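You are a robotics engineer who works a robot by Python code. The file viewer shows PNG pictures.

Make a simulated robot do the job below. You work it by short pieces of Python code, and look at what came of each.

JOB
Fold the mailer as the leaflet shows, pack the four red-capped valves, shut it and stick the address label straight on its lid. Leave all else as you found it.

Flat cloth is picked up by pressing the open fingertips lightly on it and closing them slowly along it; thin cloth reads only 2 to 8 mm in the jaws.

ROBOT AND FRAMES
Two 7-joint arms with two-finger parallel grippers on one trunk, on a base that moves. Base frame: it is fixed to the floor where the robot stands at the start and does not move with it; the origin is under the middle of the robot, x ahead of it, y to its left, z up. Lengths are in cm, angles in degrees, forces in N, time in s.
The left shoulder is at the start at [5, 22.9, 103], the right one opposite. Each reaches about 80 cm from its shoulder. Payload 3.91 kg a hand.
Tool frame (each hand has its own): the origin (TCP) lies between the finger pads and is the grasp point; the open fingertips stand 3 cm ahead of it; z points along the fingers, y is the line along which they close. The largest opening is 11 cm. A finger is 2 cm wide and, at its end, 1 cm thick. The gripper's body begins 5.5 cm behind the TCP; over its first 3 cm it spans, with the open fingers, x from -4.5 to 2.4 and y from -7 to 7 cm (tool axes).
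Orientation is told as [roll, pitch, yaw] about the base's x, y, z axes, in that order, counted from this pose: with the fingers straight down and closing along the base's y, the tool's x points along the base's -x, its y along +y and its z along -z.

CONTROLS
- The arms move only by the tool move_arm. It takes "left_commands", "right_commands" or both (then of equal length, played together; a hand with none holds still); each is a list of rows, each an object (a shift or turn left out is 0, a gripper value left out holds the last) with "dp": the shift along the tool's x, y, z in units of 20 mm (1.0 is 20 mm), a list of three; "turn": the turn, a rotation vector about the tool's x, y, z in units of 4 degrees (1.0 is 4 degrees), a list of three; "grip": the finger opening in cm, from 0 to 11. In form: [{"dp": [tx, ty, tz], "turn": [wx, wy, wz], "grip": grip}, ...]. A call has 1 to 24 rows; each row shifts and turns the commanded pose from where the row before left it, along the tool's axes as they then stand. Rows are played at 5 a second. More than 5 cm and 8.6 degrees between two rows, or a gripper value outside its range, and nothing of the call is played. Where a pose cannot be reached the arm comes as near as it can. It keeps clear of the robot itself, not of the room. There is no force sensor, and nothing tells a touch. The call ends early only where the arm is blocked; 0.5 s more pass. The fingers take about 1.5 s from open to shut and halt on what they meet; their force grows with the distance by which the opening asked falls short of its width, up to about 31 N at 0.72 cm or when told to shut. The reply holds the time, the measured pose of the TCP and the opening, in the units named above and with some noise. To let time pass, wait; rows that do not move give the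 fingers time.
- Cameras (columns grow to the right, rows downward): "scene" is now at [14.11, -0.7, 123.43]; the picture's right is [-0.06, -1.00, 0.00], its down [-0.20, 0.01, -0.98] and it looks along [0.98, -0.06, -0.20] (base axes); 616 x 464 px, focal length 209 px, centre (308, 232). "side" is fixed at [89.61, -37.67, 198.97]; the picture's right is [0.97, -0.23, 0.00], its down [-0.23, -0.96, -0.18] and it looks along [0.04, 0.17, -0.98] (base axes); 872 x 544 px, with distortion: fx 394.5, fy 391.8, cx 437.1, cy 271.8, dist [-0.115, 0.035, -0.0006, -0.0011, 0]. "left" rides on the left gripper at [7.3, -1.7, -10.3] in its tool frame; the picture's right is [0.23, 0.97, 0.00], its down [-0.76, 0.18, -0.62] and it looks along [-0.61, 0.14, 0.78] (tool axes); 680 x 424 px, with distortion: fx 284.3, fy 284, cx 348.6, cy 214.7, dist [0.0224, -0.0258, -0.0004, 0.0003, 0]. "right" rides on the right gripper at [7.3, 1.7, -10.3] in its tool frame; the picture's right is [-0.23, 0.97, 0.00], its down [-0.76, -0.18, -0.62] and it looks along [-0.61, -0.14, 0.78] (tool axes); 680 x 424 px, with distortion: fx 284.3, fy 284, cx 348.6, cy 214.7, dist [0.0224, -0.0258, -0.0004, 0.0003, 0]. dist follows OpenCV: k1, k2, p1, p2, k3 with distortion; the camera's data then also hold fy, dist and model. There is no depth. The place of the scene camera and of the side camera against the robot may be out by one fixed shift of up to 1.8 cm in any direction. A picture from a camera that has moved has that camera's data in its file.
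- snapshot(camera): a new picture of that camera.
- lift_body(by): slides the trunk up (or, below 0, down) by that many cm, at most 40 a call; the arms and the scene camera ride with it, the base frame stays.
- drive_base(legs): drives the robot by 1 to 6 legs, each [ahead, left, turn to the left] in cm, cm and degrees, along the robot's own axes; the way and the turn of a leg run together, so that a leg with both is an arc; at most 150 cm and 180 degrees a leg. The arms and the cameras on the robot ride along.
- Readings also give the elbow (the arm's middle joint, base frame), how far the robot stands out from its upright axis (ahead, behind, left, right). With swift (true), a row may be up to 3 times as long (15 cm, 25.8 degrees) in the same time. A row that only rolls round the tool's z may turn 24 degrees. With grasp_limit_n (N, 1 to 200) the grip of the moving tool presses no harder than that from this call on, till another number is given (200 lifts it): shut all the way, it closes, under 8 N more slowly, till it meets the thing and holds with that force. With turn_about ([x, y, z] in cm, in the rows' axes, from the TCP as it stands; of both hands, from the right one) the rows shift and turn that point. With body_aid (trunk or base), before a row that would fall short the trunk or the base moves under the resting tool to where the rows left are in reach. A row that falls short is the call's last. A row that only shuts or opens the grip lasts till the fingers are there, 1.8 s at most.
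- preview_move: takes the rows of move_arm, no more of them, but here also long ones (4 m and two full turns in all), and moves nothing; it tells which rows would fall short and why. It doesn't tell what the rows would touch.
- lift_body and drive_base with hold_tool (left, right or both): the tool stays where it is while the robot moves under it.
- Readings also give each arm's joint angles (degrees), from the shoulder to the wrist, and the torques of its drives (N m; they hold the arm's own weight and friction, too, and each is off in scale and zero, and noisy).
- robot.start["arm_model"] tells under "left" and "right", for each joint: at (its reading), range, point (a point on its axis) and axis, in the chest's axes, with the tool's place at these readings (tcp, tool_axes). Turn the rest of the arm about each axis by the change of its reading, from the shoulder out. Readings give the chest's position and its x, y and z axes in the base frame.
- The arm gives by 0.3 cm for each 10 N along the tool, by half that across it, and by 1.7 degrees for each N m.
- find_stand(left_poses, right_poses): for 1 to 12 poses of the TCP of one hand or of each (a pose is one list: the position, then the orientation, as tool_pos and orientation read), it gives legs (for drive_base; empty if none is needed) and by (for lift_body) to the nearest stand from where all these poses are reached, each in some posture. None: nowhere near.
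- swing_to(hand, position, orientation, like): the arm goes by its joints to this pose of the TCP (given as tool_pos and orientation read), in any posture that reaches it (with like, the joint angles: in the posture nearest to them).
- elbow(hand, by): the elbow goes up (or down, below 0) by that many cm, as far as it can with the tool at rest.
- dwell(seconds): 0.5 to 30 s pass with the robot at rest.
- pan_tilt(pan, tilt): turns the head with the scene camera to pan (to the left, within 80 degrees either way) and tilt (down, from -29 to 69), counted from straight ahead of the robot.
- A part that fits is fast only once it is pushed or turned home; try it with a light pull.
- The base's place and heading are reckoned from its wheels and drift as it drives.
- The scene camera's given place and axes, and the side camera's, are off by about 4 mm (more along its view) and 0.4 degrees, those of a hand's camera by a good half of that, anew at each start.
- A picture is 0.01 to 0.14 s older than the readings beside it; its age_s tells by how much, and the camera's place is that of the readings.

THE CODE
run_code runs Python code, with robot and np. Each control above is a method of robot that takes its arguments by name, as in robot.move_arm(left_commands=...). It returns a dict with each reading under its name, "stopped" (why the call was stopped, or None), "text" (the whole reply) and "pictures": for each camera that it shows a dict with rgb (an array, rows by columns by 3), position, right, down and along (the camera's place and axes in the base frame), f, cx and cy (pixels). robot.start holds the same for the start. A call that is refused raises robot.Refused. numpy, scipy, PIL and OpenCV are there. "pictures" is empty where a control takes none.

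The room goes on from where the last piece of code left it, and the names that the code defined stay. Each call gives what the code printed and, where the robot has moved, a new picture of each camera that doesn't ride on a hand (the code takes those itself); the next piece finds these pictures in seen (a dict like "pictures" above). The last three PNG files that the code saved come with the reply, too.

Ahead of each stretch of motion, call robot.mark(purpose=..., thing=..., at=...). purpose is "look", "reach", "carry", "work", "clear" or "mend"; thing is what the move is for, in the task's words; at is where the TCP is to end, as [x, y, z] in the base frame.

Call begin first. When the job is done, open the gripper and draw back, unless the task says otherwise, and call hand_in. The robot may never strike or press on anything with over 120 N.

Request:
begin()

```text
The code runs in /workdir/runs/start0.
t: 0.0
left_tool_pos: [47.93, 4.39, 107.69]
left_orientation: [0.0, 0.0, 0.2]
left_finger_gap: 11.0
left_joint angles: [111.5, 12.6, -77.4, 69.5, -75.2, 112.9, -117.7]
left_joint torques: [13.87, -0.58, 5.54, -1.99, 0.32, 0.15, 0.0]
left_elbow: [33.36, 27.89, 114.64]
right_tool_pos: [32.91, -35.01, 114.23]
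right_orientation: [0.0, 0.1, -0.1]
right_finger_gap: 10.98
right_joint angles: [-3.6, 126.0, 35.8, 98.4, -47.1, 109.4, -150.9]
right_joint torques: [5.87, 7.39, 3.65, -3.79, 0.06, 0.04, 0.04]
right_elbow: [7.8, -47.27, 121.97]
trunk travel left (down, up): [-25.0, 25.3]
robot x, y, heading: [0.23, 0.29, -0.1]
stands out: [52.5, 29.5, 34.6, 54.6]
chest position: [-0.02, 0.14, 102.99]
chest axes: [[1.0, 0.0, 0.0], [0.0, 1.0, 0.0], [0.0, 0.0, 1.0]]
head pan, tilt: [-3.6, 11.3]
at 0 s; pictures: scene, side
```

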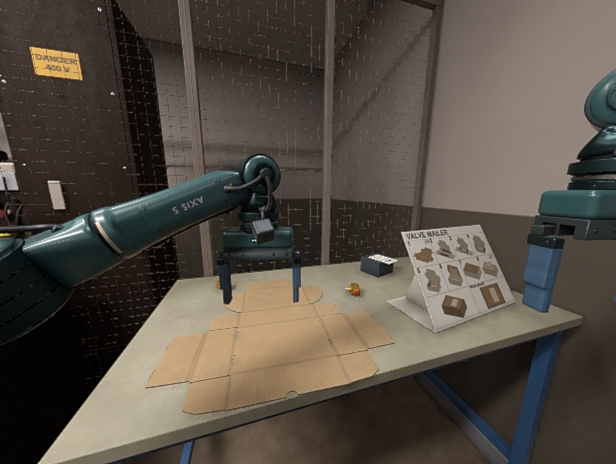

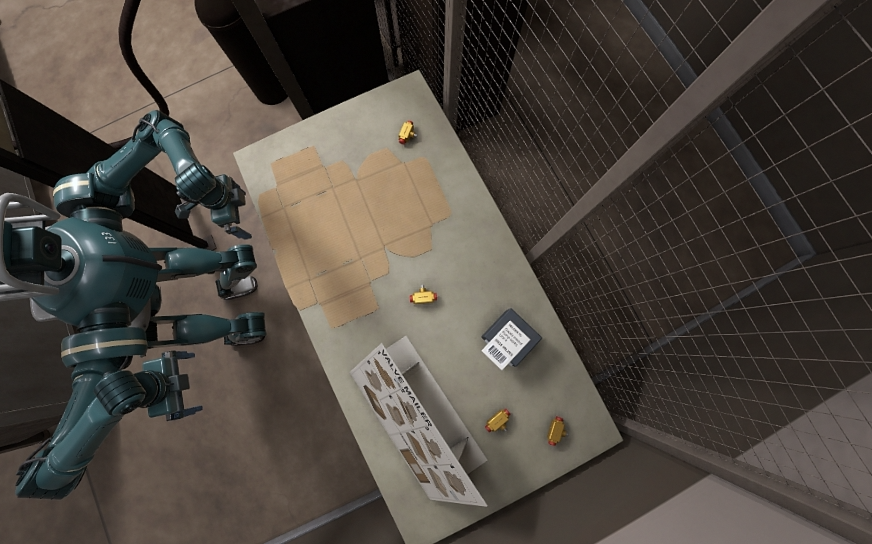

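```python
import numpy as np, cv2
from PIL import Image
print(robot.start.keys())
for k,v in robot.start['pictures'].items():
    print(k,{a:(b if a!='rgb' else b.shape) for a,b in v.items()})
print(robot.start['arm_model'])
def save(name,rgb,box=None,s=1):
    im=Image.fromarray(np.asarray(rgb).astype(np.uint8))
    if box: im=im.crop(box)
    if s!=1: im=im.resize((int(im.width*s),int(im.height*s)),Image.LANCZOS)
    im.save(name)
P=robot.start['pictures']
save('a.png',P['scene']['rgb'],(380,210,540,350),7)
save('b.png',P['side']['rgb'],(220,50,640,544),2.5)
r=robot.snapshot(camera='right'); 
print(r['text'])
save('c.png',r['pictures']['right']['rgb'],None,1.5)
```

```text
dict_keys(['stopped', 'text', 't', 'left_tool_pos', 'left_orientation', 'left_finger_gap', 'left_joint angles', 'left_joint torques', 'left_elbow', 'right_tool_pos', 'right_orientation', 'right_finger_gap', 'right_joint angles', 'right_joint torques', 'right_elbow', 'trunk travel left (down, up)', 'robot x, y, heading', 'stands out', 'chest position', 'chest axes', 'head pan, tilt', 'pictures', 'arm_model'])
scene {'position': array([ 14.11,  -0.7 , 123.43]), 'right': array([-0.063, -0.998,  0.   ]), 'down': array([-0.1961,  0.0124, -0.9805]), 'along': array([ 0.9786, -0.0618, -0.1965]), 'f': 208.9, 'cx': 308.0, 'cy': 232.0, 'age_s': 0.015, 'rgb': (464, 616, 3)}
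right {'position': array([ 25.61, -33.47, 124.56]), 'right': array([ 2.285e-01,  9.736e-01, -6.000e-04]), 'down': array([ 0.7618, -0.1785,  0.6227]), 'along': array([ 0.6061, -0.1426, -0.7825]), 'f': 284.3, 'cx': 348.6, 'cy': 214.7, 'fy': 284.0, 'dist': array([ 0.0224, -0.0258, -0.0004,  0.0003,  0.    ]), 'model': 'radial', 'age_s': 0.033, 'rgb': (424, 680, 3)}
left {'position': array([ 40.6 ,   2.6 , 118.04]), 'right': array([-2.278e-01,  9.737e-01, -7.000e-04]), 'down': array([0.7615, 0.1785, 0.6231]), 'along': array([ 0.6068,  0.1414, -0.7821]), 'f': 284.3, 'cx': 348.6, 'cy': 214.7, 'fy': 284.0, 'dist': array([ 0.0224, -0.0258, -0.0004,  0.0003,  0.    ]), 'model': 'radial', 'age_s': 0.023, 'rgb': (424, 680, 3)}
side {'position': array([ 89.61, -37.67, 198.97]), 'right': array([ 0.9721, -0.2346,  0.    ]), 'down': array([-0.2309, -0.9567, -0.1772]), 'along': array([ 0.0416,  0.1723, -0.9842]), 'f': 394.5, 'cx': 437.1, 'cy': 271.8, 'fy': 391.8, 'dist': array([-0.115 ,  0.035 , -0.0006, -0.0011,  0.    ]), 'model': 'radial', 'age_s': 0.015, 'rgb': (544, 872, 3)}
{'left': {'at': [111.5, 12.61, -77.4, 69.46, -75.16, 112.86, -117.69], 'range': [[-66.0, 170.0], [-23.0, 147.0], [-147.0, 147.0], [2.0, 144.0], [-164.0, 164.0], [-115.0, 115.0], [-172.0, 172.0]], 'point': [[5.0, 16.46, 0.0], [5.0, 22.9, 0.0], [13.44, 24.93, 3.33], [33.38, 27.76, 11.65], [39.12, 21.01, 15.85], [47.88, 4.38, 23.78], [47.88, 4.38, 18.28]], 'axis': [[0.0, -1.0, 0.0], [-0.3665, 0.0, 0.9304], [-0.908, -0.2183, -0.3577], [0.402, -0.2129, -0.8905], [-0.4293, 0.8153, -0.3887], [0.8848, 0.466, 0.0003], [-0.0004, 0.0001, 1.0]], 'slides': [False, False, False, False, False, False, False], 'tcp': [47.89, 4.38, 4.78], 'tool_axes': [[-1.0, -0.0015, -0.0004], [-0.0015, 1.0, -0.0001], [0.0004, -0.0001, -1.0]]},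 'right': {'at': [-3.59, 126.0, 35.82, 98.41, -47.14, 109.37, -150.89], 'range': [[-66.0, 170.0], [-23.0, 147.0], [-147.0, 147.0], [2.0, 144.0], [-164.0, 164.0], [-115.0, 115.0], [-172.0, 172.0]], 'point': [[5.0, -16.46, 0.0], [5.0, -22.9, 0.0], [5.34, -30.42, 5.46], [7.82, -47.29, 19.03], [16.05, -44.39, 23.5], [32.87, -35.03, 30.26], [32.87, -35.04, 24.76]], 'axis': [[0.0, -1.0, 0.0], [-0.998, 0.0, 0.0626], [0.0368, -0.809, 0.5867], [-0.543, 0.4767, 0.6913], [0.8245, 0.4586, 0.3314], [-0.4859, 0.874, -0.0004], [-0.0001, -0.0006, -1.0]], 'slides': [False, False, False, False, False, False, False], 'tcp': [32.87, -35.04, 11.26], 'tool_axes': [[-1.0, 0.0007, 0.0001], [0.0007, 1.0, -0.0006], [-0.0001, -0.0006, -1.0]]}}
taken
at 0 s; pictures: a.png, b.png, c.png
```

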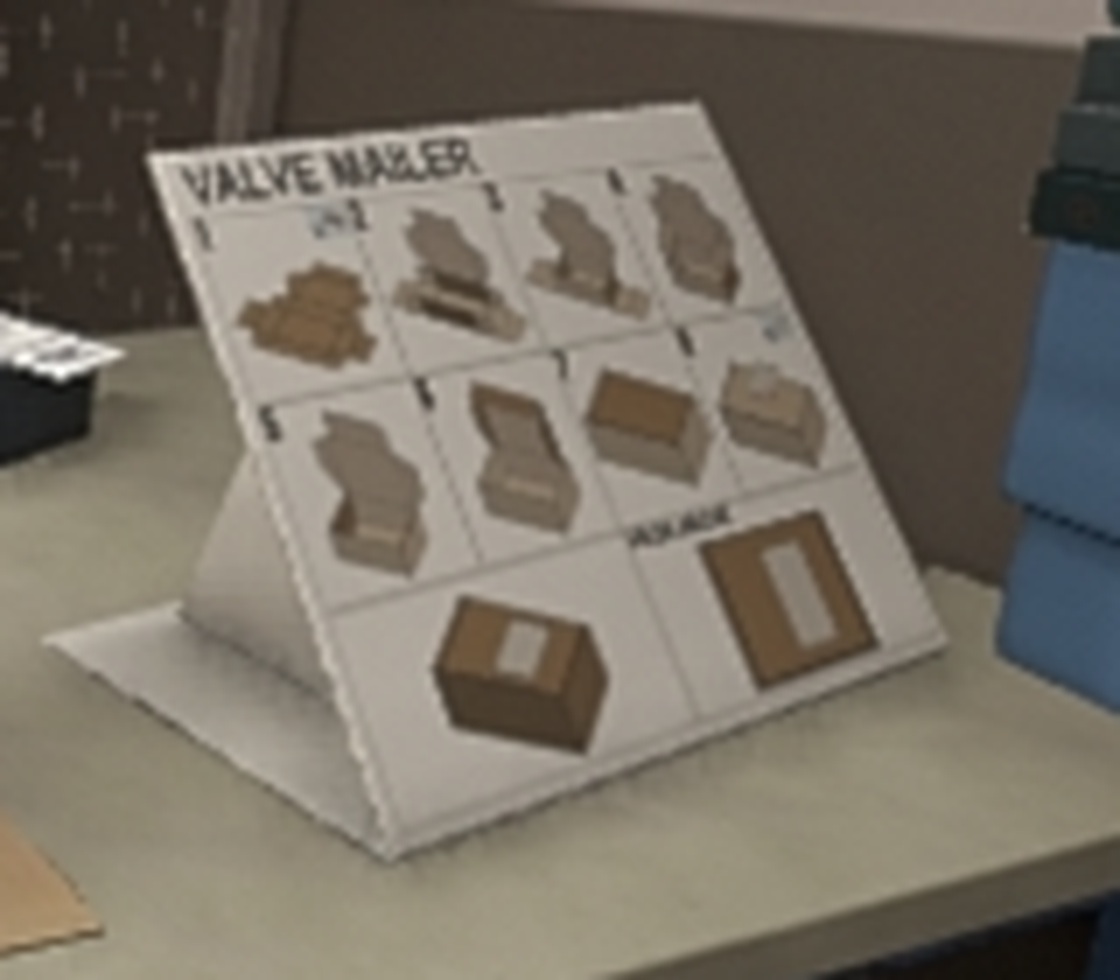

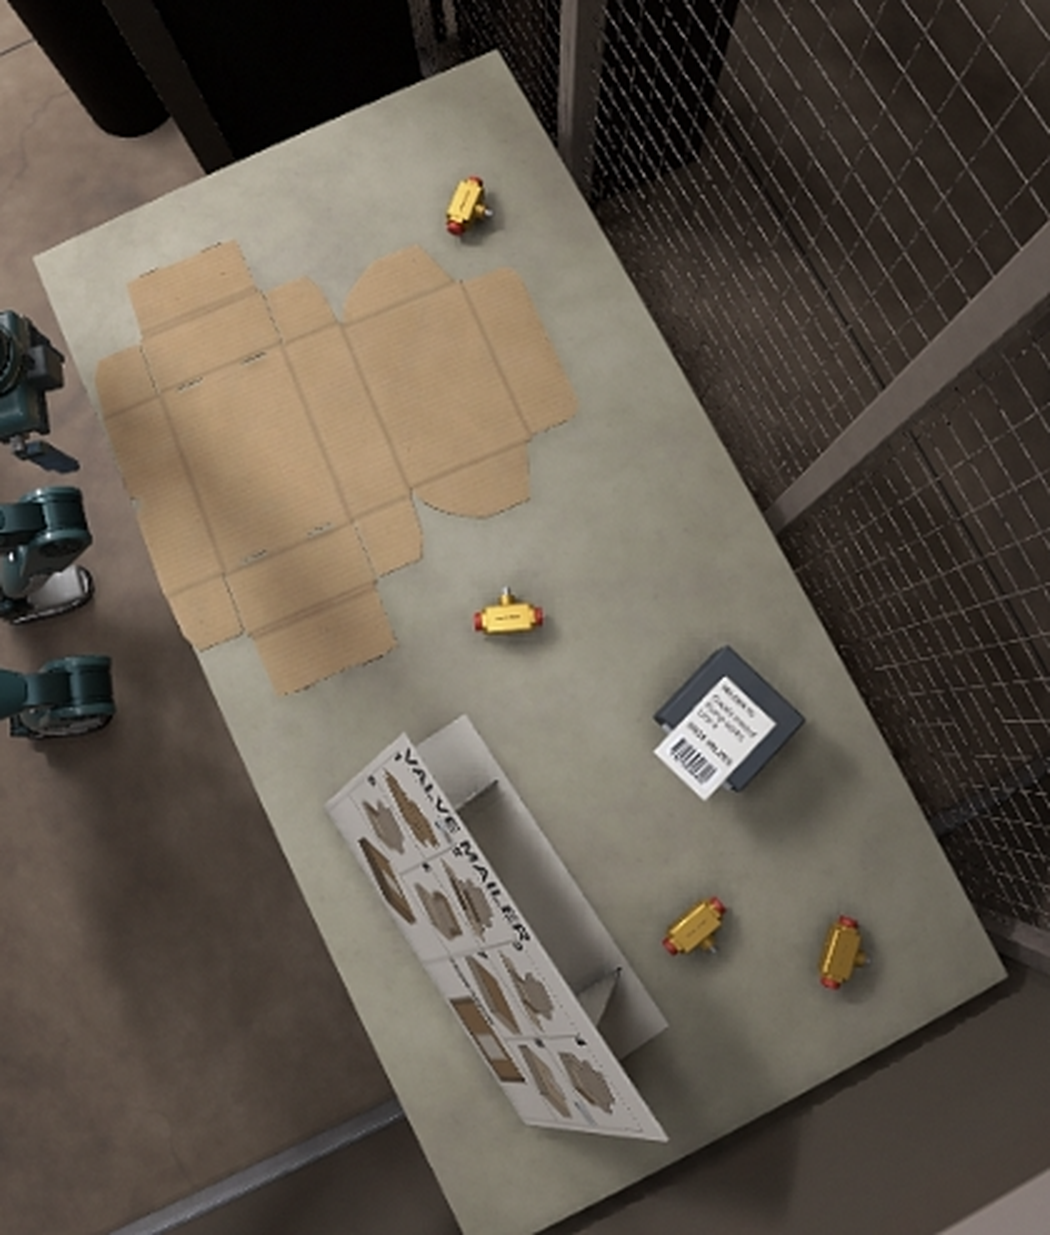

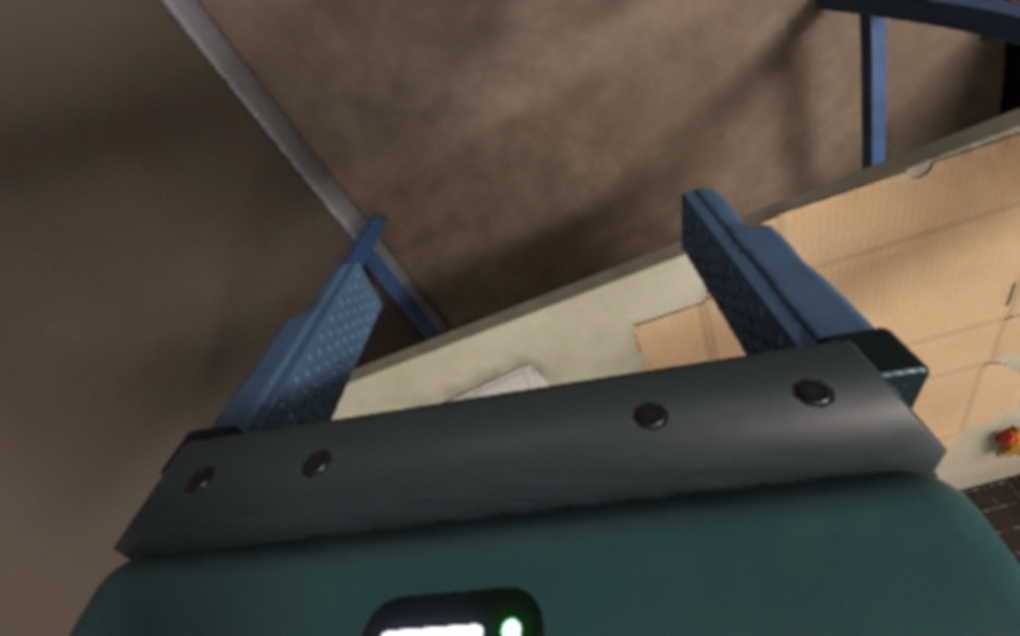

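```python
from scipy.spatial.transform import Rotation as Rot
def Kd(c):
    K=np.array([[c['f'],0,c['cx']],[0,c.get('fy',c['f']),c['cy']],[0,0,1.]])
    return K,np.array(c.get('dist',np.zeros(5)),float)
def ray(c,uv):
    K,d=Kd(c)
    p=cv2.undistortPointsIter(np.array([[uv]],float),K,d,None,None,(cv2.TERM_CRITERIA_COUNT|cv2.TERM_CRITERIA_EPS,50,1e-9))[0,0]
    v=p[0]*np.array(c['right'])+p[1]*np.array(c['down'])+np.array(c['along'])
    return np.array(c['position'],float),v/np.linalg.norm(v)
def onz(c,uv,z):
    o,v=ray(c,uv); return o+v*(z-o[2])/v[2]
def proj(c,pts):
    pts=np.atleast_2d(np.array(pts,float))-np.array(c['position'])
    q=np.stack([pts@np.array(c['right']),pts@np.array(c['down']),pts@np.array(c['along'])],1)
    K,d=Kd(c)
    return cv2.projectPoints(q,np.zeros(3),np.zeros(3),K,d)[0][:,0]
def tri(*obs):
    A=np.zeros((3,3));b=np.zeros(3);rs=[]
    for c,uv in obs:
        o,v=ray(c,uv);M=np.eye(3)-np.outer(v,v);A+=M;b+=M@o;rs.append((o,M))
    p=np.linalg.solve(A,b)
    return p,[round(float(np.linalg.norm(M@(p-o))),2) for o,M in rs]
np.set_printoptions(precision=2,suppress=True,linewidth=150)
def avg(cam,n=6):
    ims=[]
    for i in range(n):
        c=robot.snapshot(camera=cam)['pictures'][cam]; ims.append(c['rgb'].astype(float))
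    c=dict(c); c['rgb']=np.clip(np.mean(ims,0),0,255).astype(np.uint8); return c
S0=avg('scene');D0=avg('side');L0=avg('left',3);R0=avg('right',3)
save('a.png',S0['rgb'],(120,240,420,440),4)
save('b.png',D0['rgb'],(240,130,470,340),5)
save('c.png',L0['rgb'],None,1.8)
```

```text
at 0 s; pictures: a.png, b.png, c.png
```

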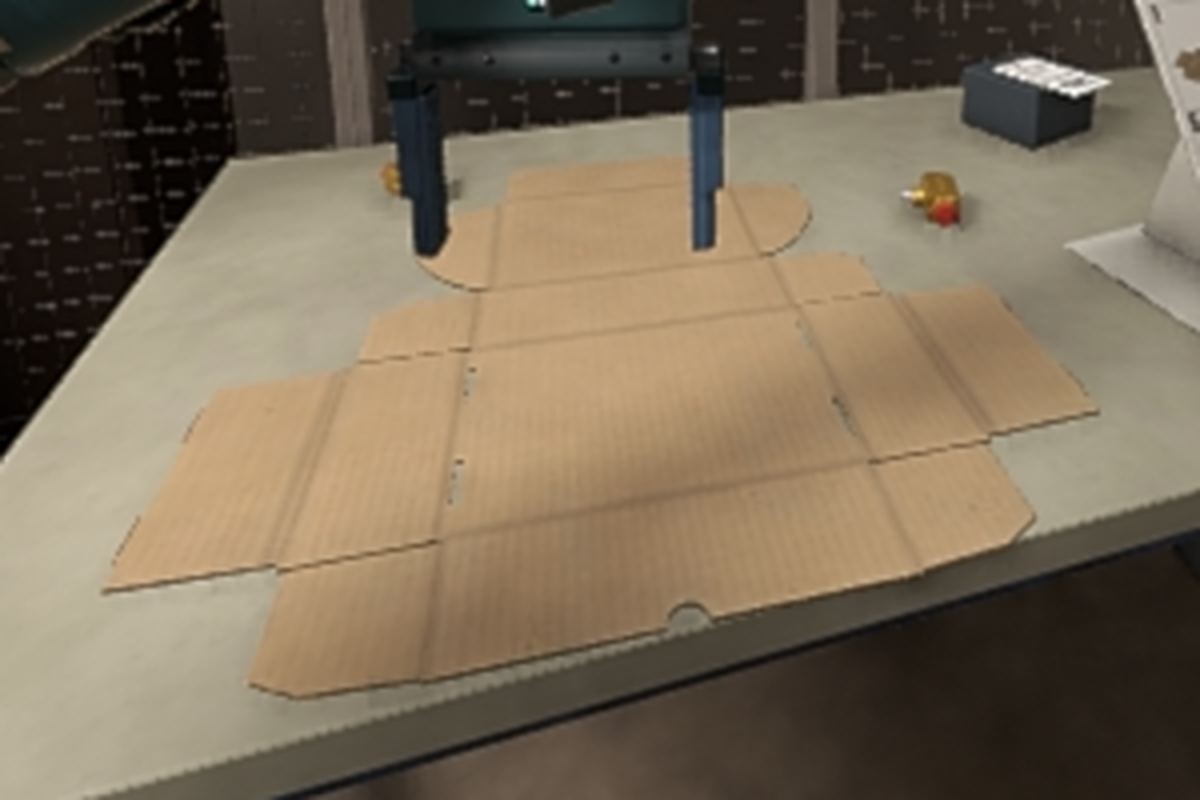

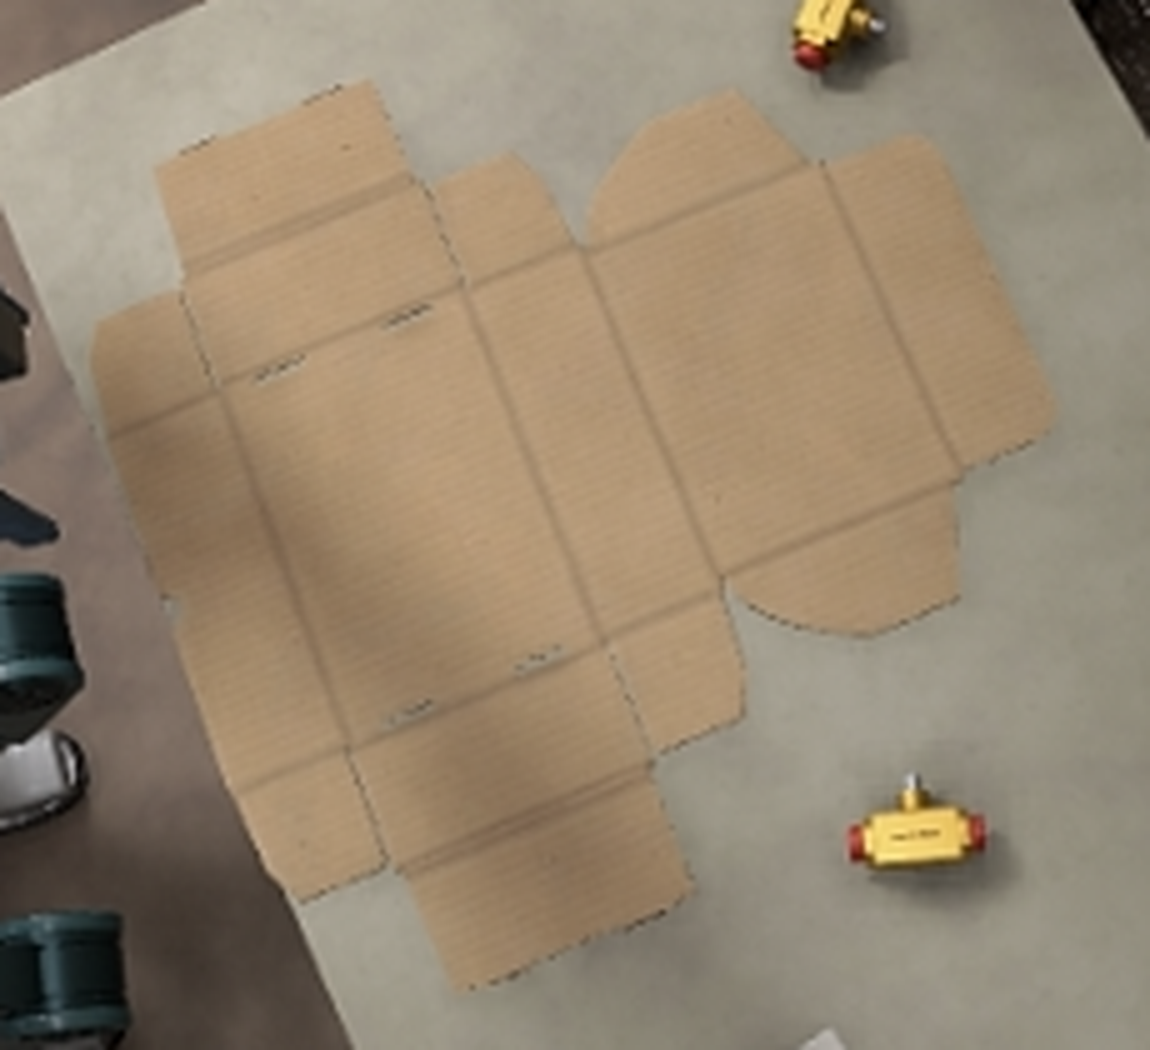

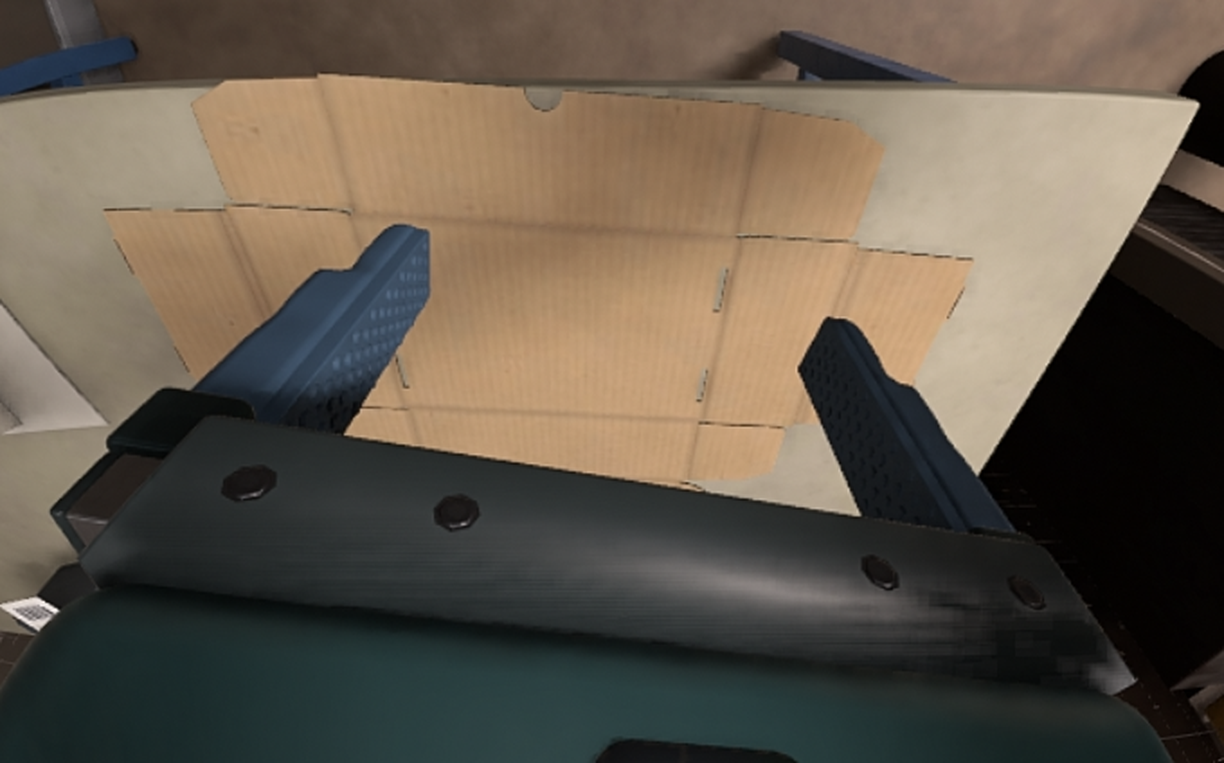

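```python
def s_(x,y): return (120+(x+.5)/4-.5,240+(y+.5)/4-.5)
def d_(x,y): return (240+(x+.5)/5-.5,130+(y+.5)/5-.5)
def l_(x,y): return ((x+.5)/1.8-.5,(y+.5)/1.8-.5)
pts={
'FL':((438,542),(219,390),(738,236)),
'FR':((870,462),(346,747),(352,212)),
'BL':((470,350),(463,286),(699,423)),
'BR':((801,304),(606,641),(408,409)),
'fwL':((421,682),(108,438),(761,104)),
'fwR':((922,573),(240,795),(319,74)),
'rollLf':((104,592),(155,168),(973,259)),
'rollRf':((1099,411),(457,992),(104,209)),
}
for k,(a,b,c) in pts.items():
    print(k,tri((S0,s_(*a)),(D0,d_(*b))),tri((S0,s_(*a)),(L0,l_(*c))),tri((D0,d_(*b)),(L0,l_(*c))))
```

```text
FL (array([52.93, 13.56, 84.5 ]), [0.23, 0.23]) (array([51.79, 12.97, 85.68]), [0.37, 0.37]) (array([52.61, 13.49, 83.51]), [0.24, 0.24])
FR (array([ 56.94, -10.62,  84.51]), [0.21, 0.21]) (array([ 54.99, -10.51,  86.88]), [0.71, 0.71]) (array([ 56.6 , -11.49,  85.17]), [0.69, 0.69])
BL (array([69.12, 16.31, 84.57]), [0.05, 0.05]) (array([69.38, 16.14, 84.33]), [0.31, 0.31]) (array([69.14, 15.94, 84.67]), [0.24, 0.24])
BR (array([73.35, -8.18, 84.52]), [0.02, 0.02]) (array([71.57, -8.33, 85.99]), [0.45, 0.45]) (array([73.2 , -8.73, 84.99]), [0.5, 0.5])
fwL (array([45.56, 12.14, 84.52]), [0.18, 0.18]) (array([44.22, 11.35, 86.22]), [0.4, 0.4]) (array([44.79, 12.28, 82.73]), [0.43, 0.43])
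fwR (array([ 49.96, -11.92,  84.  ]), [0.16, 0.16]) (array([ 47.88, -11.6 ,  86.84]), [0.63, 0.63]) (array([ 49.34, -12.75,  84.5 ]), [0.92, 0.92])
rollLf (array([51.07, 29.48, 84.51]), [0.15, 0.15]) (array([49.68, 28.4 , 85.96]), [0.1, 0.1]) (array([50.52, 30.4 , 83.  ]), [0.19, 0.19])
rollRf (array([ 60.61, -26.49,  84.24]), [0.14, 0.14]) (array([ 57.83, -25.11,  87.28]), [0.67, 0.67]) (array([ 60.08, -27.24,  85.21]), [0.87, 0.87])
at 0 s; pictures: none, as the robot has not moved
```

```python
def rect(c,quad,W,H):
    M=cv2.getPerspectiveTransform(np.float32(quad),np.float32([[0,0],[W,0],[W,H],[0,H]]))
    return cv2.warpPerspective(c['rgb'],M,(W,H),flags=cv2.INTER_CUBIC)
q=[(380+(x+.5)/7-.5,210+(y+.5)/7-.5) for x,y in [(148,153),(700,100),(948,650),(392,860)]]
q2=[(220+(x+.5)/2.5-.5,50+(y+.5)/2.5-.5) for x,y in [(405,733),(668,1141),(526,1125),(326,805)]]
for a,b in zip(q,q2): print(tri((S0,a),(D0,b)))
save('a.png',rect(S0,q,1300,950))
save('b.png',rect(D0,q2,1300,950))
```

```text
(array([ 77.73, -34.76, 110.45]), [0.26, 0.26])
(array([ 91.87, -74.41, 110.3 ]), [0.25, 0.25])
(array([ 77.73, -79.7 ,  83.95]), [0.45, 0.45])
(array([ 63.59, -39.95,  84.29]), [0.27, 0.27])
at 0 s; pictures: a.png, b.png
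```

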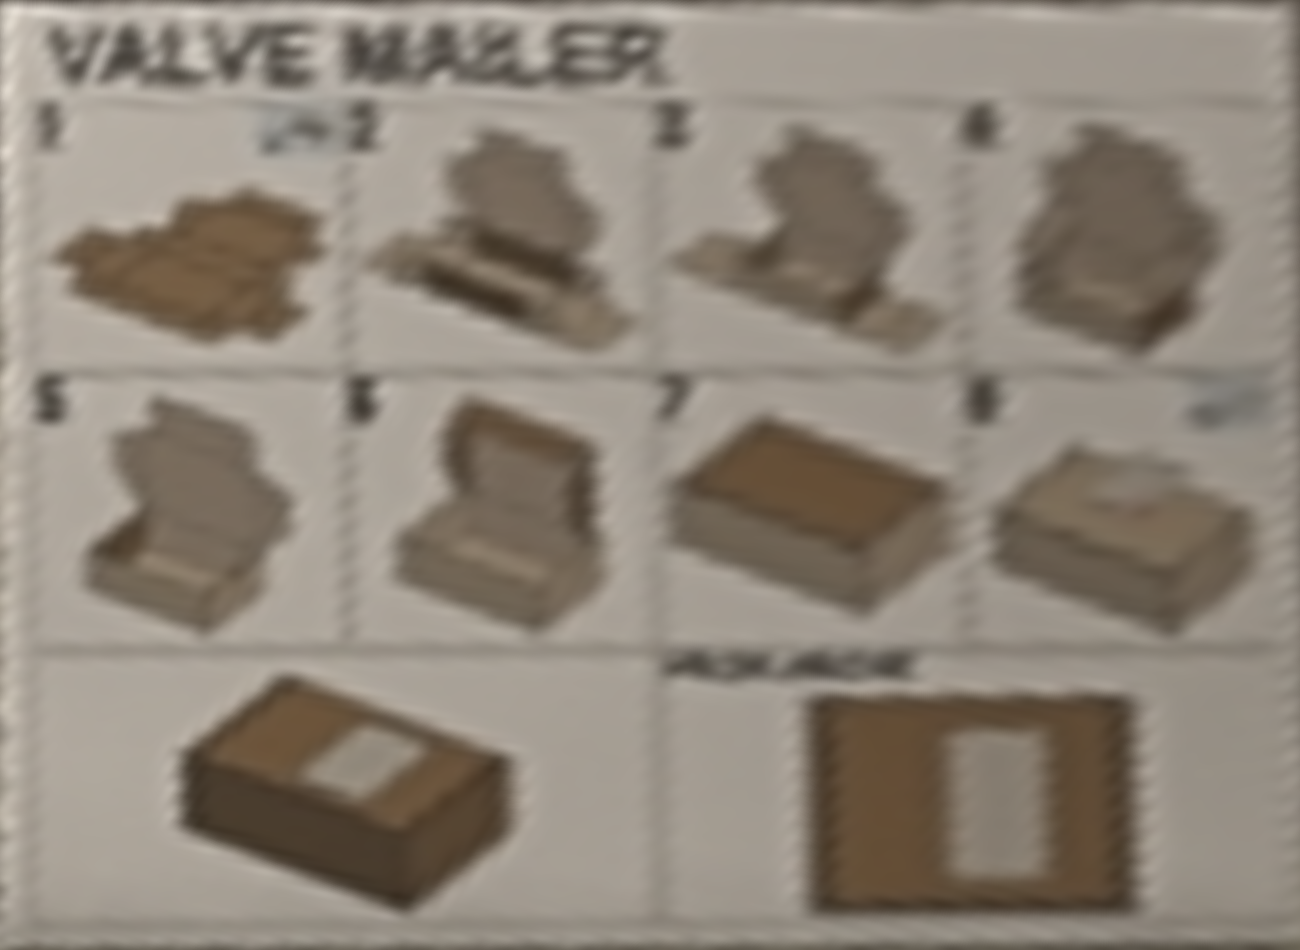

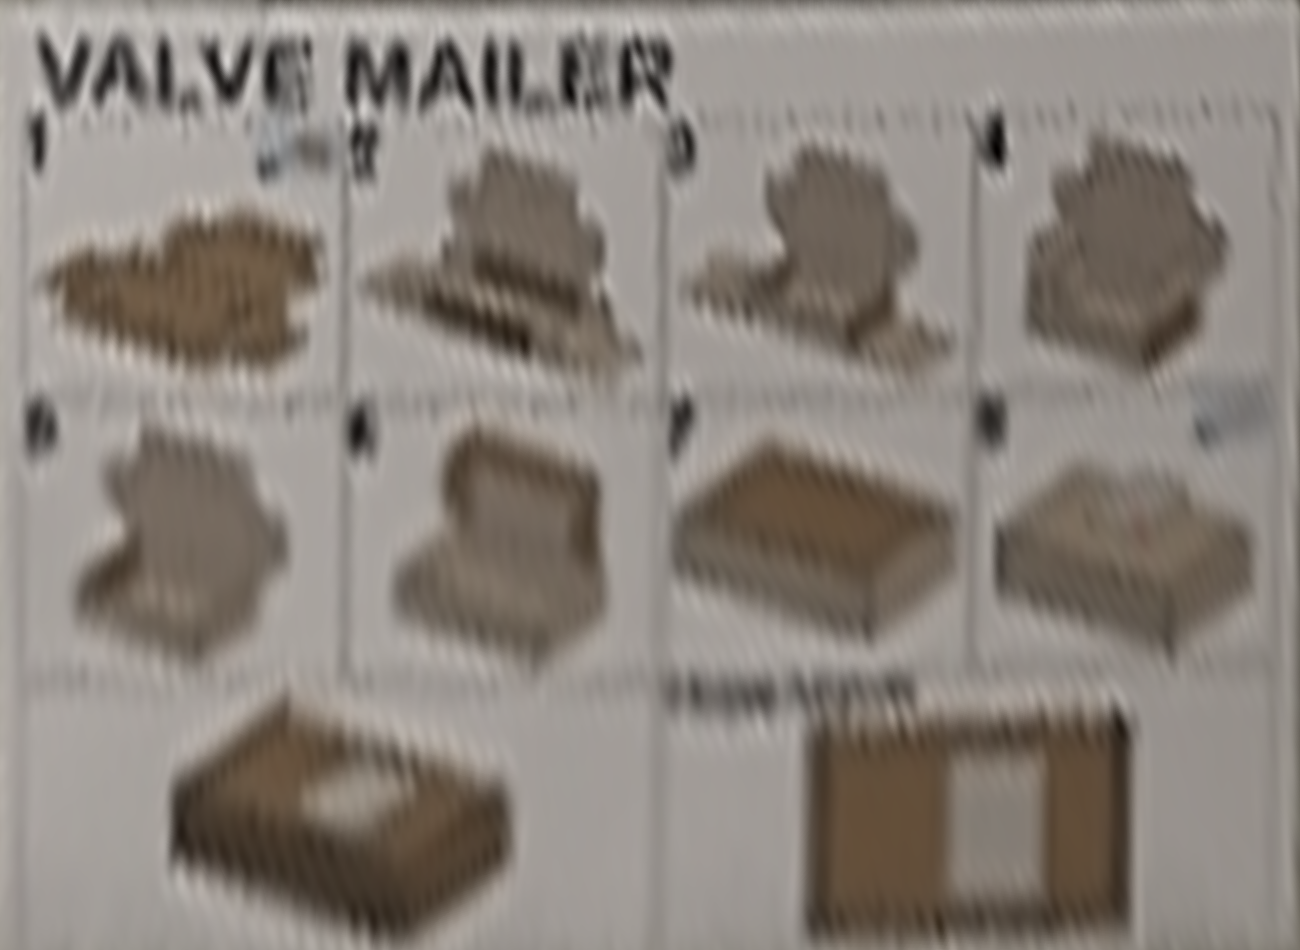

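```python
def frame(o,yaw):
    a=np.radians(yaw); R=np.array([[np.cos(a),-np.sin(a),0],[np.sin(a),np.cos(a),0],[0,0,1]]); return np.array(o,float),R
def ortho(c,F,ur,vr,w=0,ppc=15,grid=5):
    o,R=F
    us=np.arange(ur[1],ur[0],-1/ppc); vs=np.arange(vr[1],vr[0],-1/ppc)
    V,U=np.meshgrid(vs,us)
    p=np.stack([U.ravel(),V.ravel(),np.full(U.size,w)],1)@R.T+o
    q=p-np.array(c['position']); 
    x=q@np.array(c['right']);y=q@np.array(c['down']);z=q@np.array(c['along'])
    x=x/z;y=y/z;K,d=Kd(c);r2=x*x+y*y;k=1+d[0]*r2+d[1]*r2*r2
    xx=x*k+2*d[2]*x*y+d[3]*(r2+2*x*x);yy=y*k+d[2]*(r2+2*y*y)+2*d[3]*x*y
    mx=(K[0,0]*xx+K[0,2]);my=(K[1,1]*yy+K[1,2]); bad=(z<0)|(r2>4); mx[bad]=-99
    im=cv2.remap(c['rgb'],mx.reshape(U.shape).astype(np.float32),my.reshape(U.shape).astype(np.float32),cv2.INTER_CUBIC)
    im=np.ascontiguousarray(im)
    if grid:
        for u in np.arange(np.ceil(ur[0]/grid)*grid,ur[1],grid):
            for v in np.arange(np.ceil(vr[0]/grid)*grid,vr[1],grid):
                cv2.drawMarker(im,(int(round((vr[1]-v)*ppc)),int(round((ur[1]-u)*ppc))),(0,0,255),cv2.MARKER_CROSS,5,1)
            cv2.putText(im,'%g'%u,(2,int((ur[1]-u)*ppc)+4),0,.4,(0,255,255),1)
        for v in np.arange(np.ceil(vr[0]/grid)*grid,vr[1],grid):
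            cv2.putText(im,'%g'%v,(int((vr[1]-v)*ppc)-8,12),0,.4,(0,255,255),1)
    return im
F0=frame([54.93,1.47,84.5],9.7)
save('a.png',ortho(D0,F0,(-12,52),(-32,32),0,20))
save('b.png',ortho(D0,F0,(-50,70),(-110,50),0,8,10))
save('c.png',ortho(L0,F0,(-12,28),(-32,32),0,20))
for n,uv,z in [('chest',(160,285),105),('knee',(256,258),50),('knee',(264,325),50),('foot',(257,285),3)]:
    print(n,onz(D0,uv,z))
```

```text
chest [ 24.58  -8.12 105.  ]
knee [27.68 10.59 50.  ]
knee [ 26.59 -16.33  50.  ]
foot [ 6.47 11.55  3.  ]
at 0 s; pictures: a.png, b.png, c.png
```

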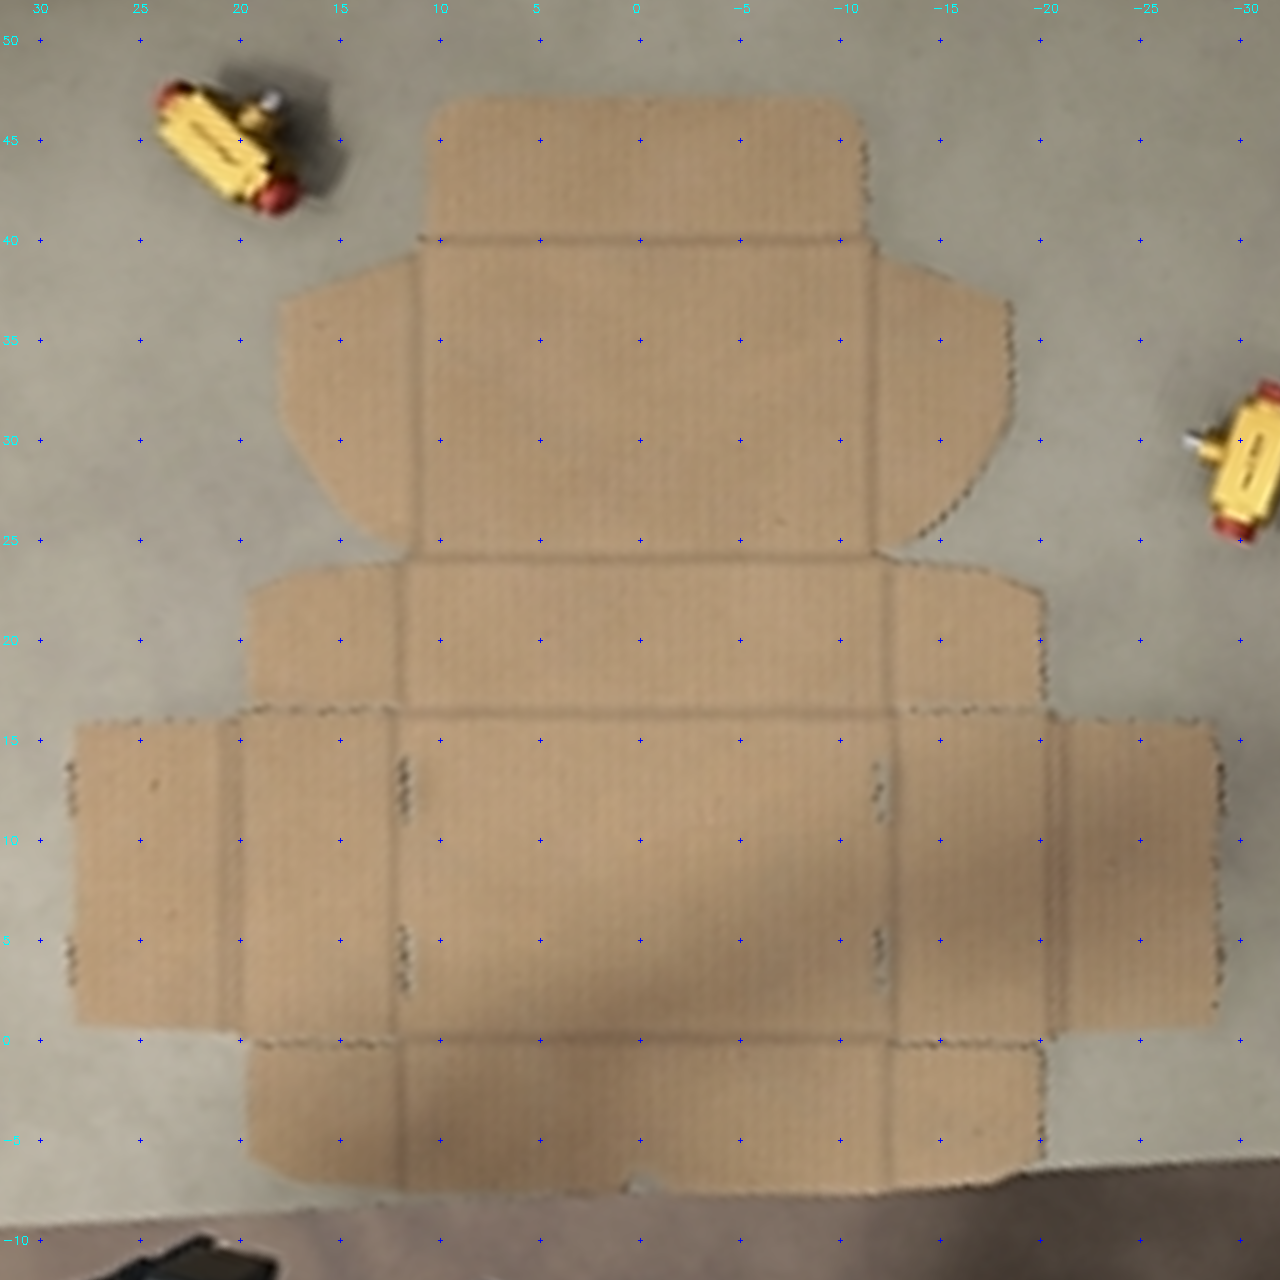

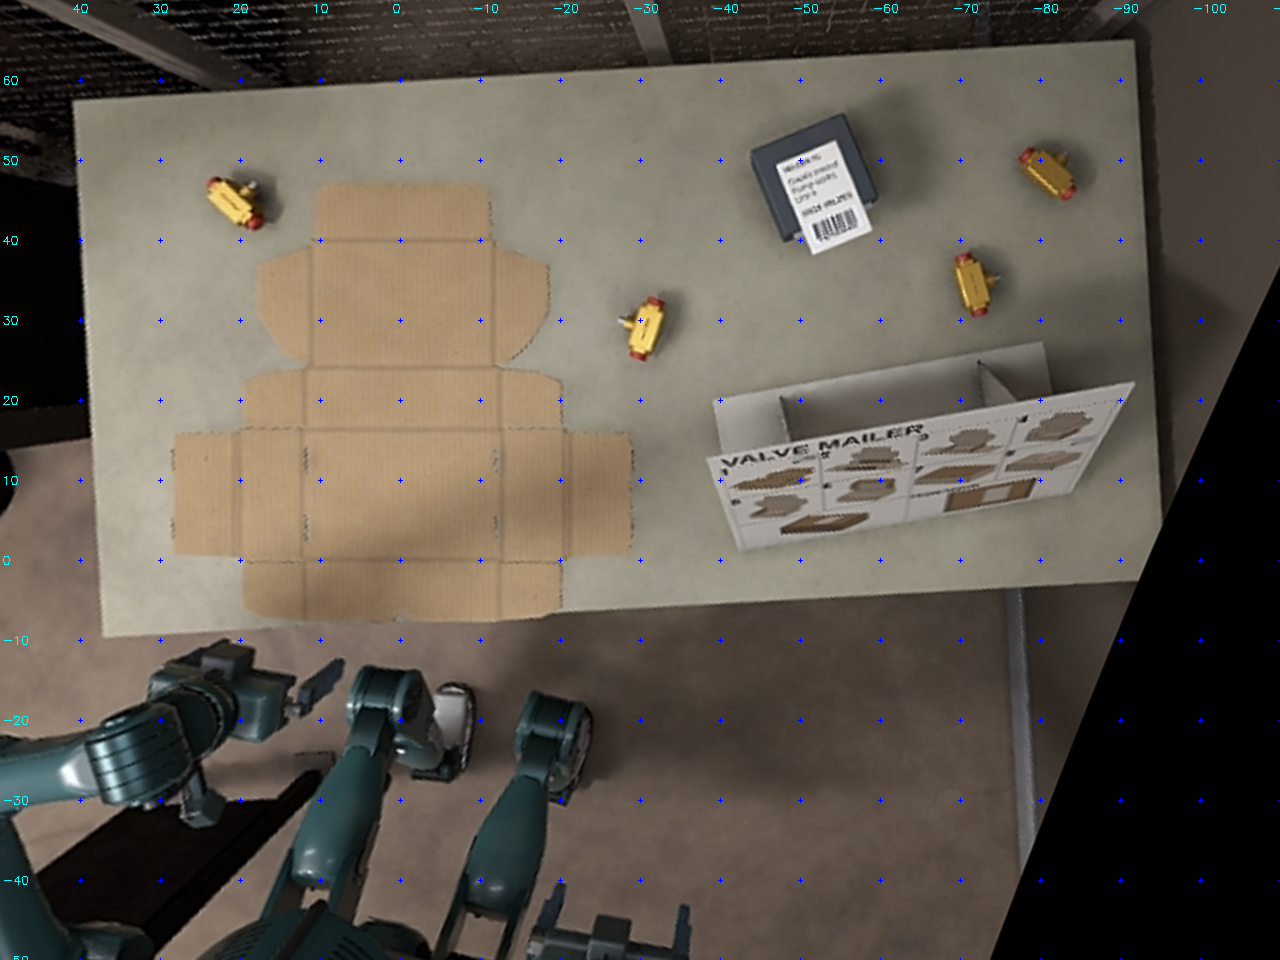

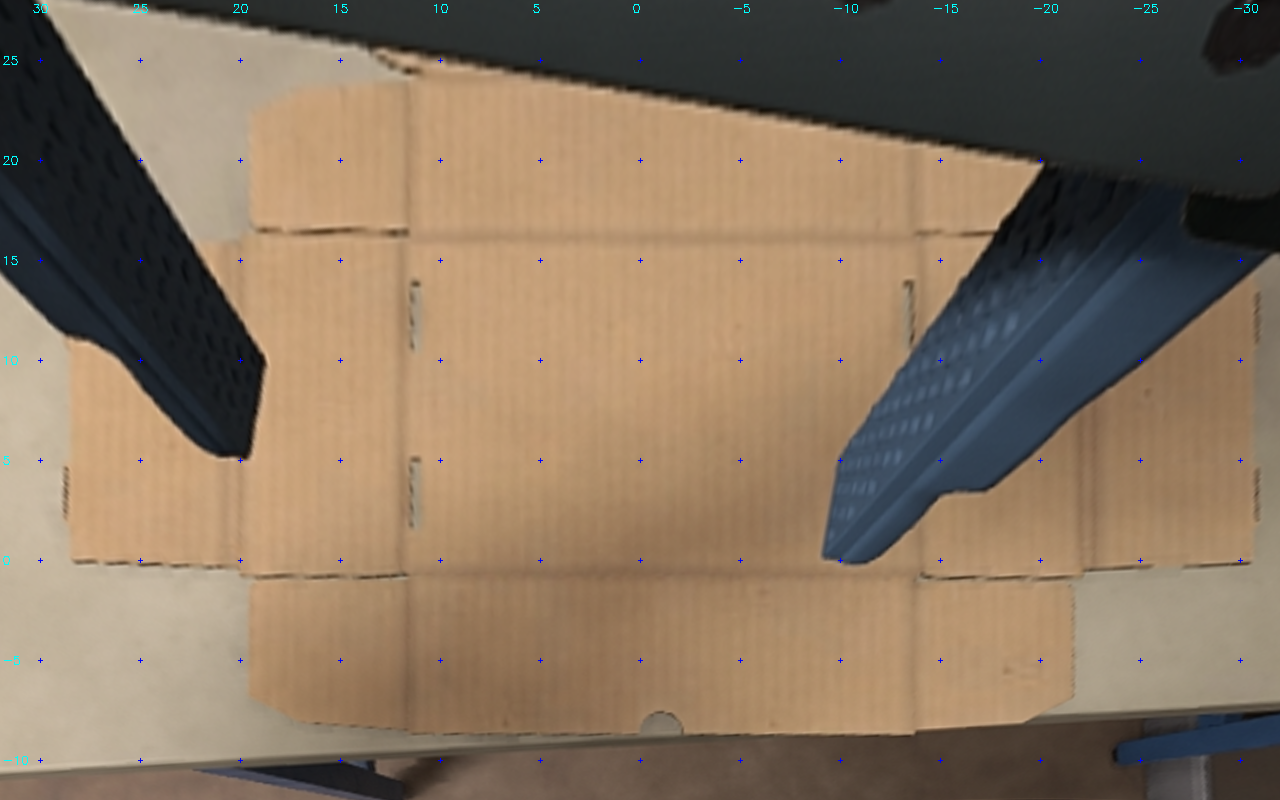

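```python
from scipy.optimize import least_squares
AM=robot.start['arm_model']
RT0=np.diag([-1.,1,-1])
def ori2R(o): return Rot.from_euler('xyz',o,degrees=True).as_matrix()@RT0
def R2ori(R): return Rot.from_matrix(R@RT0.T).as_euler('xyz',degrees=True)
def rod(a,t):
    K=np.array([[0,-a[2],a[1]],[a[2],0,-a[0]],[-a[1],a[0],0]]);return np.eye(3)+np.sin(t)*K+(1-np.cos(t))*K@K
for h in ('left','right'):
    m=AM[h]; m['A']=np.array(m['axis']);m['A']/=np.linalg.norm(m['A'],axis=1)[:,None];m['P']=np.array(m['point']);m['q0']=np.array(m['at']);m['rg']=np.array(m['range'])
    m['Rt']=np.array(m['tool_axes']).T
def fk(h,q,full=False):
    m=AM[h];R=np.eye(3);t=np.zeros(3);ps=[];ax=[]
    for i in range(7):
        ps.append(R@m['P'][i]+t);ax.append(R@m['A'][i])
        Ri=rod(m['A'][i],np.radians(q[i]-m['q0'][i]))
        t=t+R@(m['P'][i]-Ri@m['P'][i]);R=R@Ri
    p=R@np.array(m['tcp'])+t
    return (p,R@m['Rt'],np.array(ps),np.array(ax)) if full else (p,R@m['Rt'])
def ik(h,p,R,q,it=60,center=0.0):
    m=AM[h];q=np.array(q,float);lo,hi=m['rg'][:,0]+2,m['rg'][:,1]-2
    for k in range(it):
        pp,RR,ps,ax=fk(h,q,True)
        e=np.r_[p-pp,20*Rot.from_matrix(R@RR.T).as_rotvec()]
        if np.linalg.norm(e)<0.02 and (center==0 or k>10): break
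        J=np.r_[np.cross(ax,pp-ps).T,20*ax.T]
        w=np.ones(7)
        for _ in range(2):
            Jw=J*w; Ji=Jw.T@np.linalg.inv(Jw@Jw.T+1.0*np.eye(6)); dq=np.degrees(Ji@e)*w
            if center and k<it-15:
                x=(q-(lo+hi)/2)/((hi-lo)/2); dq+=(np.eye(7)-Ji@Jw)@(-center*x**5)*w
            w[((q<=lo+1e-6)&(dq<0))|((q>=hi-1e-6)&(dq>0))]=0
        s=np.abs(dq).max()
        if s>20: dq*=20/s
        q=np.clip(q+dq,lo,hi)
    pp,RR=fk(h,q)
    return q,np.linalg.norm(np.r_[p-pp,20*Rot.from_matrix(R@RR.T).as_rotvec()])
st=robot.start
for h in ('left','right'):
    p,R=fk(h,st[h+'_joint angles']);print(p+np.array(st['chest position']),R2ori(R))
    ps=fk(h,st[h+'_joint angles'],True)[2];print(np.linalg.norm(ps[3]-ps[1]),np.linalg.norm(ps[5]-ps[3]))
    print(fk(h,np.zeros(7),True))
print(robot.find_stand(left_poses=[[61,5,88.7,0,0,10],[66,25,88.7,0,0,10]],right_poses=[[77,-17,88.7,0,0,10],[50,0,88,0,-45,10]]))
```

```text
[ 47.86   4.52 107.76] [ 0.07 -0.05  0.05]
31.06069059116362 30.06678067210466
(array([  5.01,  22.89, -80.  ]), array([[-1., -0., -0.],
       [-0.,  1., -0.],
       [ 0., -0., -1.]]), array([[  5.  ,  16.46,   0.  ],
       [  5.  ,  22.9 ,   0.  ],
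       [  5.01,  22.9 ,  -9.3 ],
       [  7.01,  22.9 , -31.  ],
       [  5.01,  22.89, -40.6 ],
       [  5.01,  22.89, -61.  ],
       [  5.01,  22.89, -66.5 ]]), array([[ 0., -1.,  0.],
       [ 1.,  0.,  0.],
       [-0.,  0.,  1.],
       [ 0., -1.,  0.],
       [-0.,  0.,  1.],
       [ 0., -1.,  0.],
       [ 0.,  0.,  1.]]))
[ 32.84 -34.9  114.24] [-0.01  0.07 -0.04]
31.06389209794169 30.065312316992646
(array([  5. , -22.9, -80. ]), array([[-1.,  0.,  0.],
       [ 0.,  1.,  0.],
       [-0.,  0., -1.]]), array([[  5.  , -16.46,   0.  ],
       [  5.  , -22.9 ,   0.  ],
       [  5.  , -22.91,  -9.3 ],
       [  7.  , -22.9 , -31.  ],
       [  4.99, -22.91, -40.6 ],
       [  4.99, -22.91, -61.  ],
       [  5.  , -22.91, -66.5 ]]), array([[ 0., -1.,  0.],
       [-1.,  0., -0.],
       [ 0., -0., -1.],
       [ 0., -1.,  0.],
       [-0., -0., -1.],
       [ 0., -1.,  0.],
       [ 0.,  0., -1.]]))
{'stopped': None, 'text': 'legs: [[22.5, -15.0, 0.0], [0.0, 0.0, 15.0]]\nby: 10.0', 'legs': [[22.5, -15.0, 0.0], [0.0, 0.0, 15.0]], 'by': 10.0, 'pictures': {}}
at 0 s; pictures: scene, side
```

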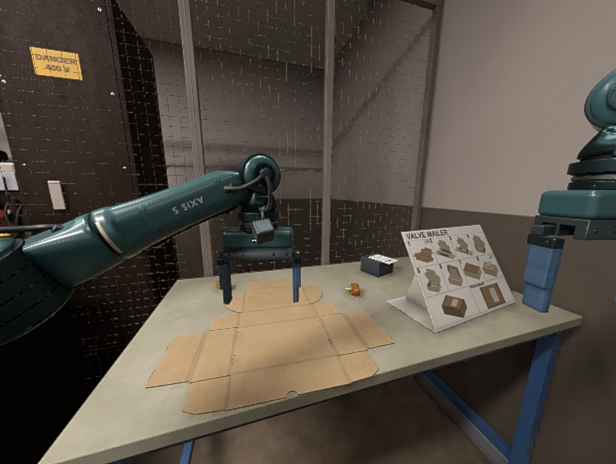

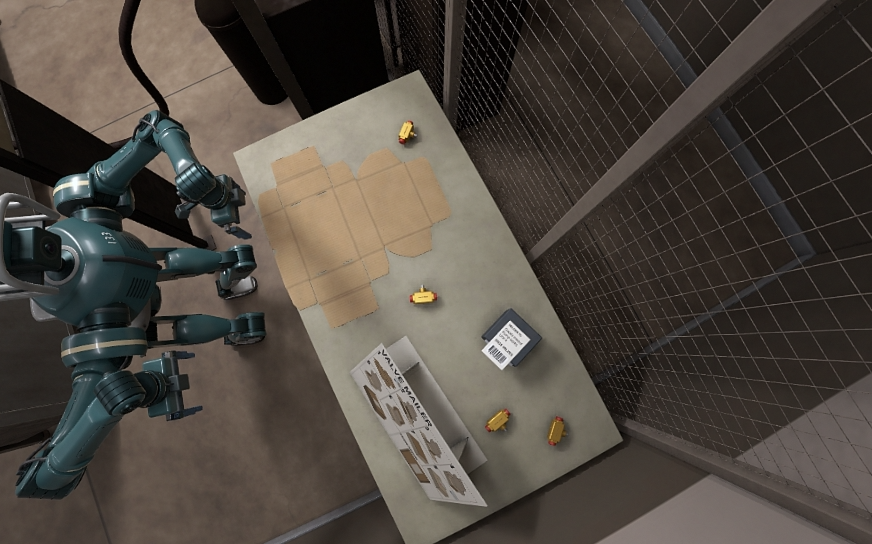

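```python
save('a.png',D0['rgb'],(0,90,300,520),3)
save('b.png',S0['rgb'],(200,150,320,320),7)
save('c.png',S0['rgb'],(490,60,616,330),5)
```

```text
at 0 s; pictures: a.png, b.png, c.png
```

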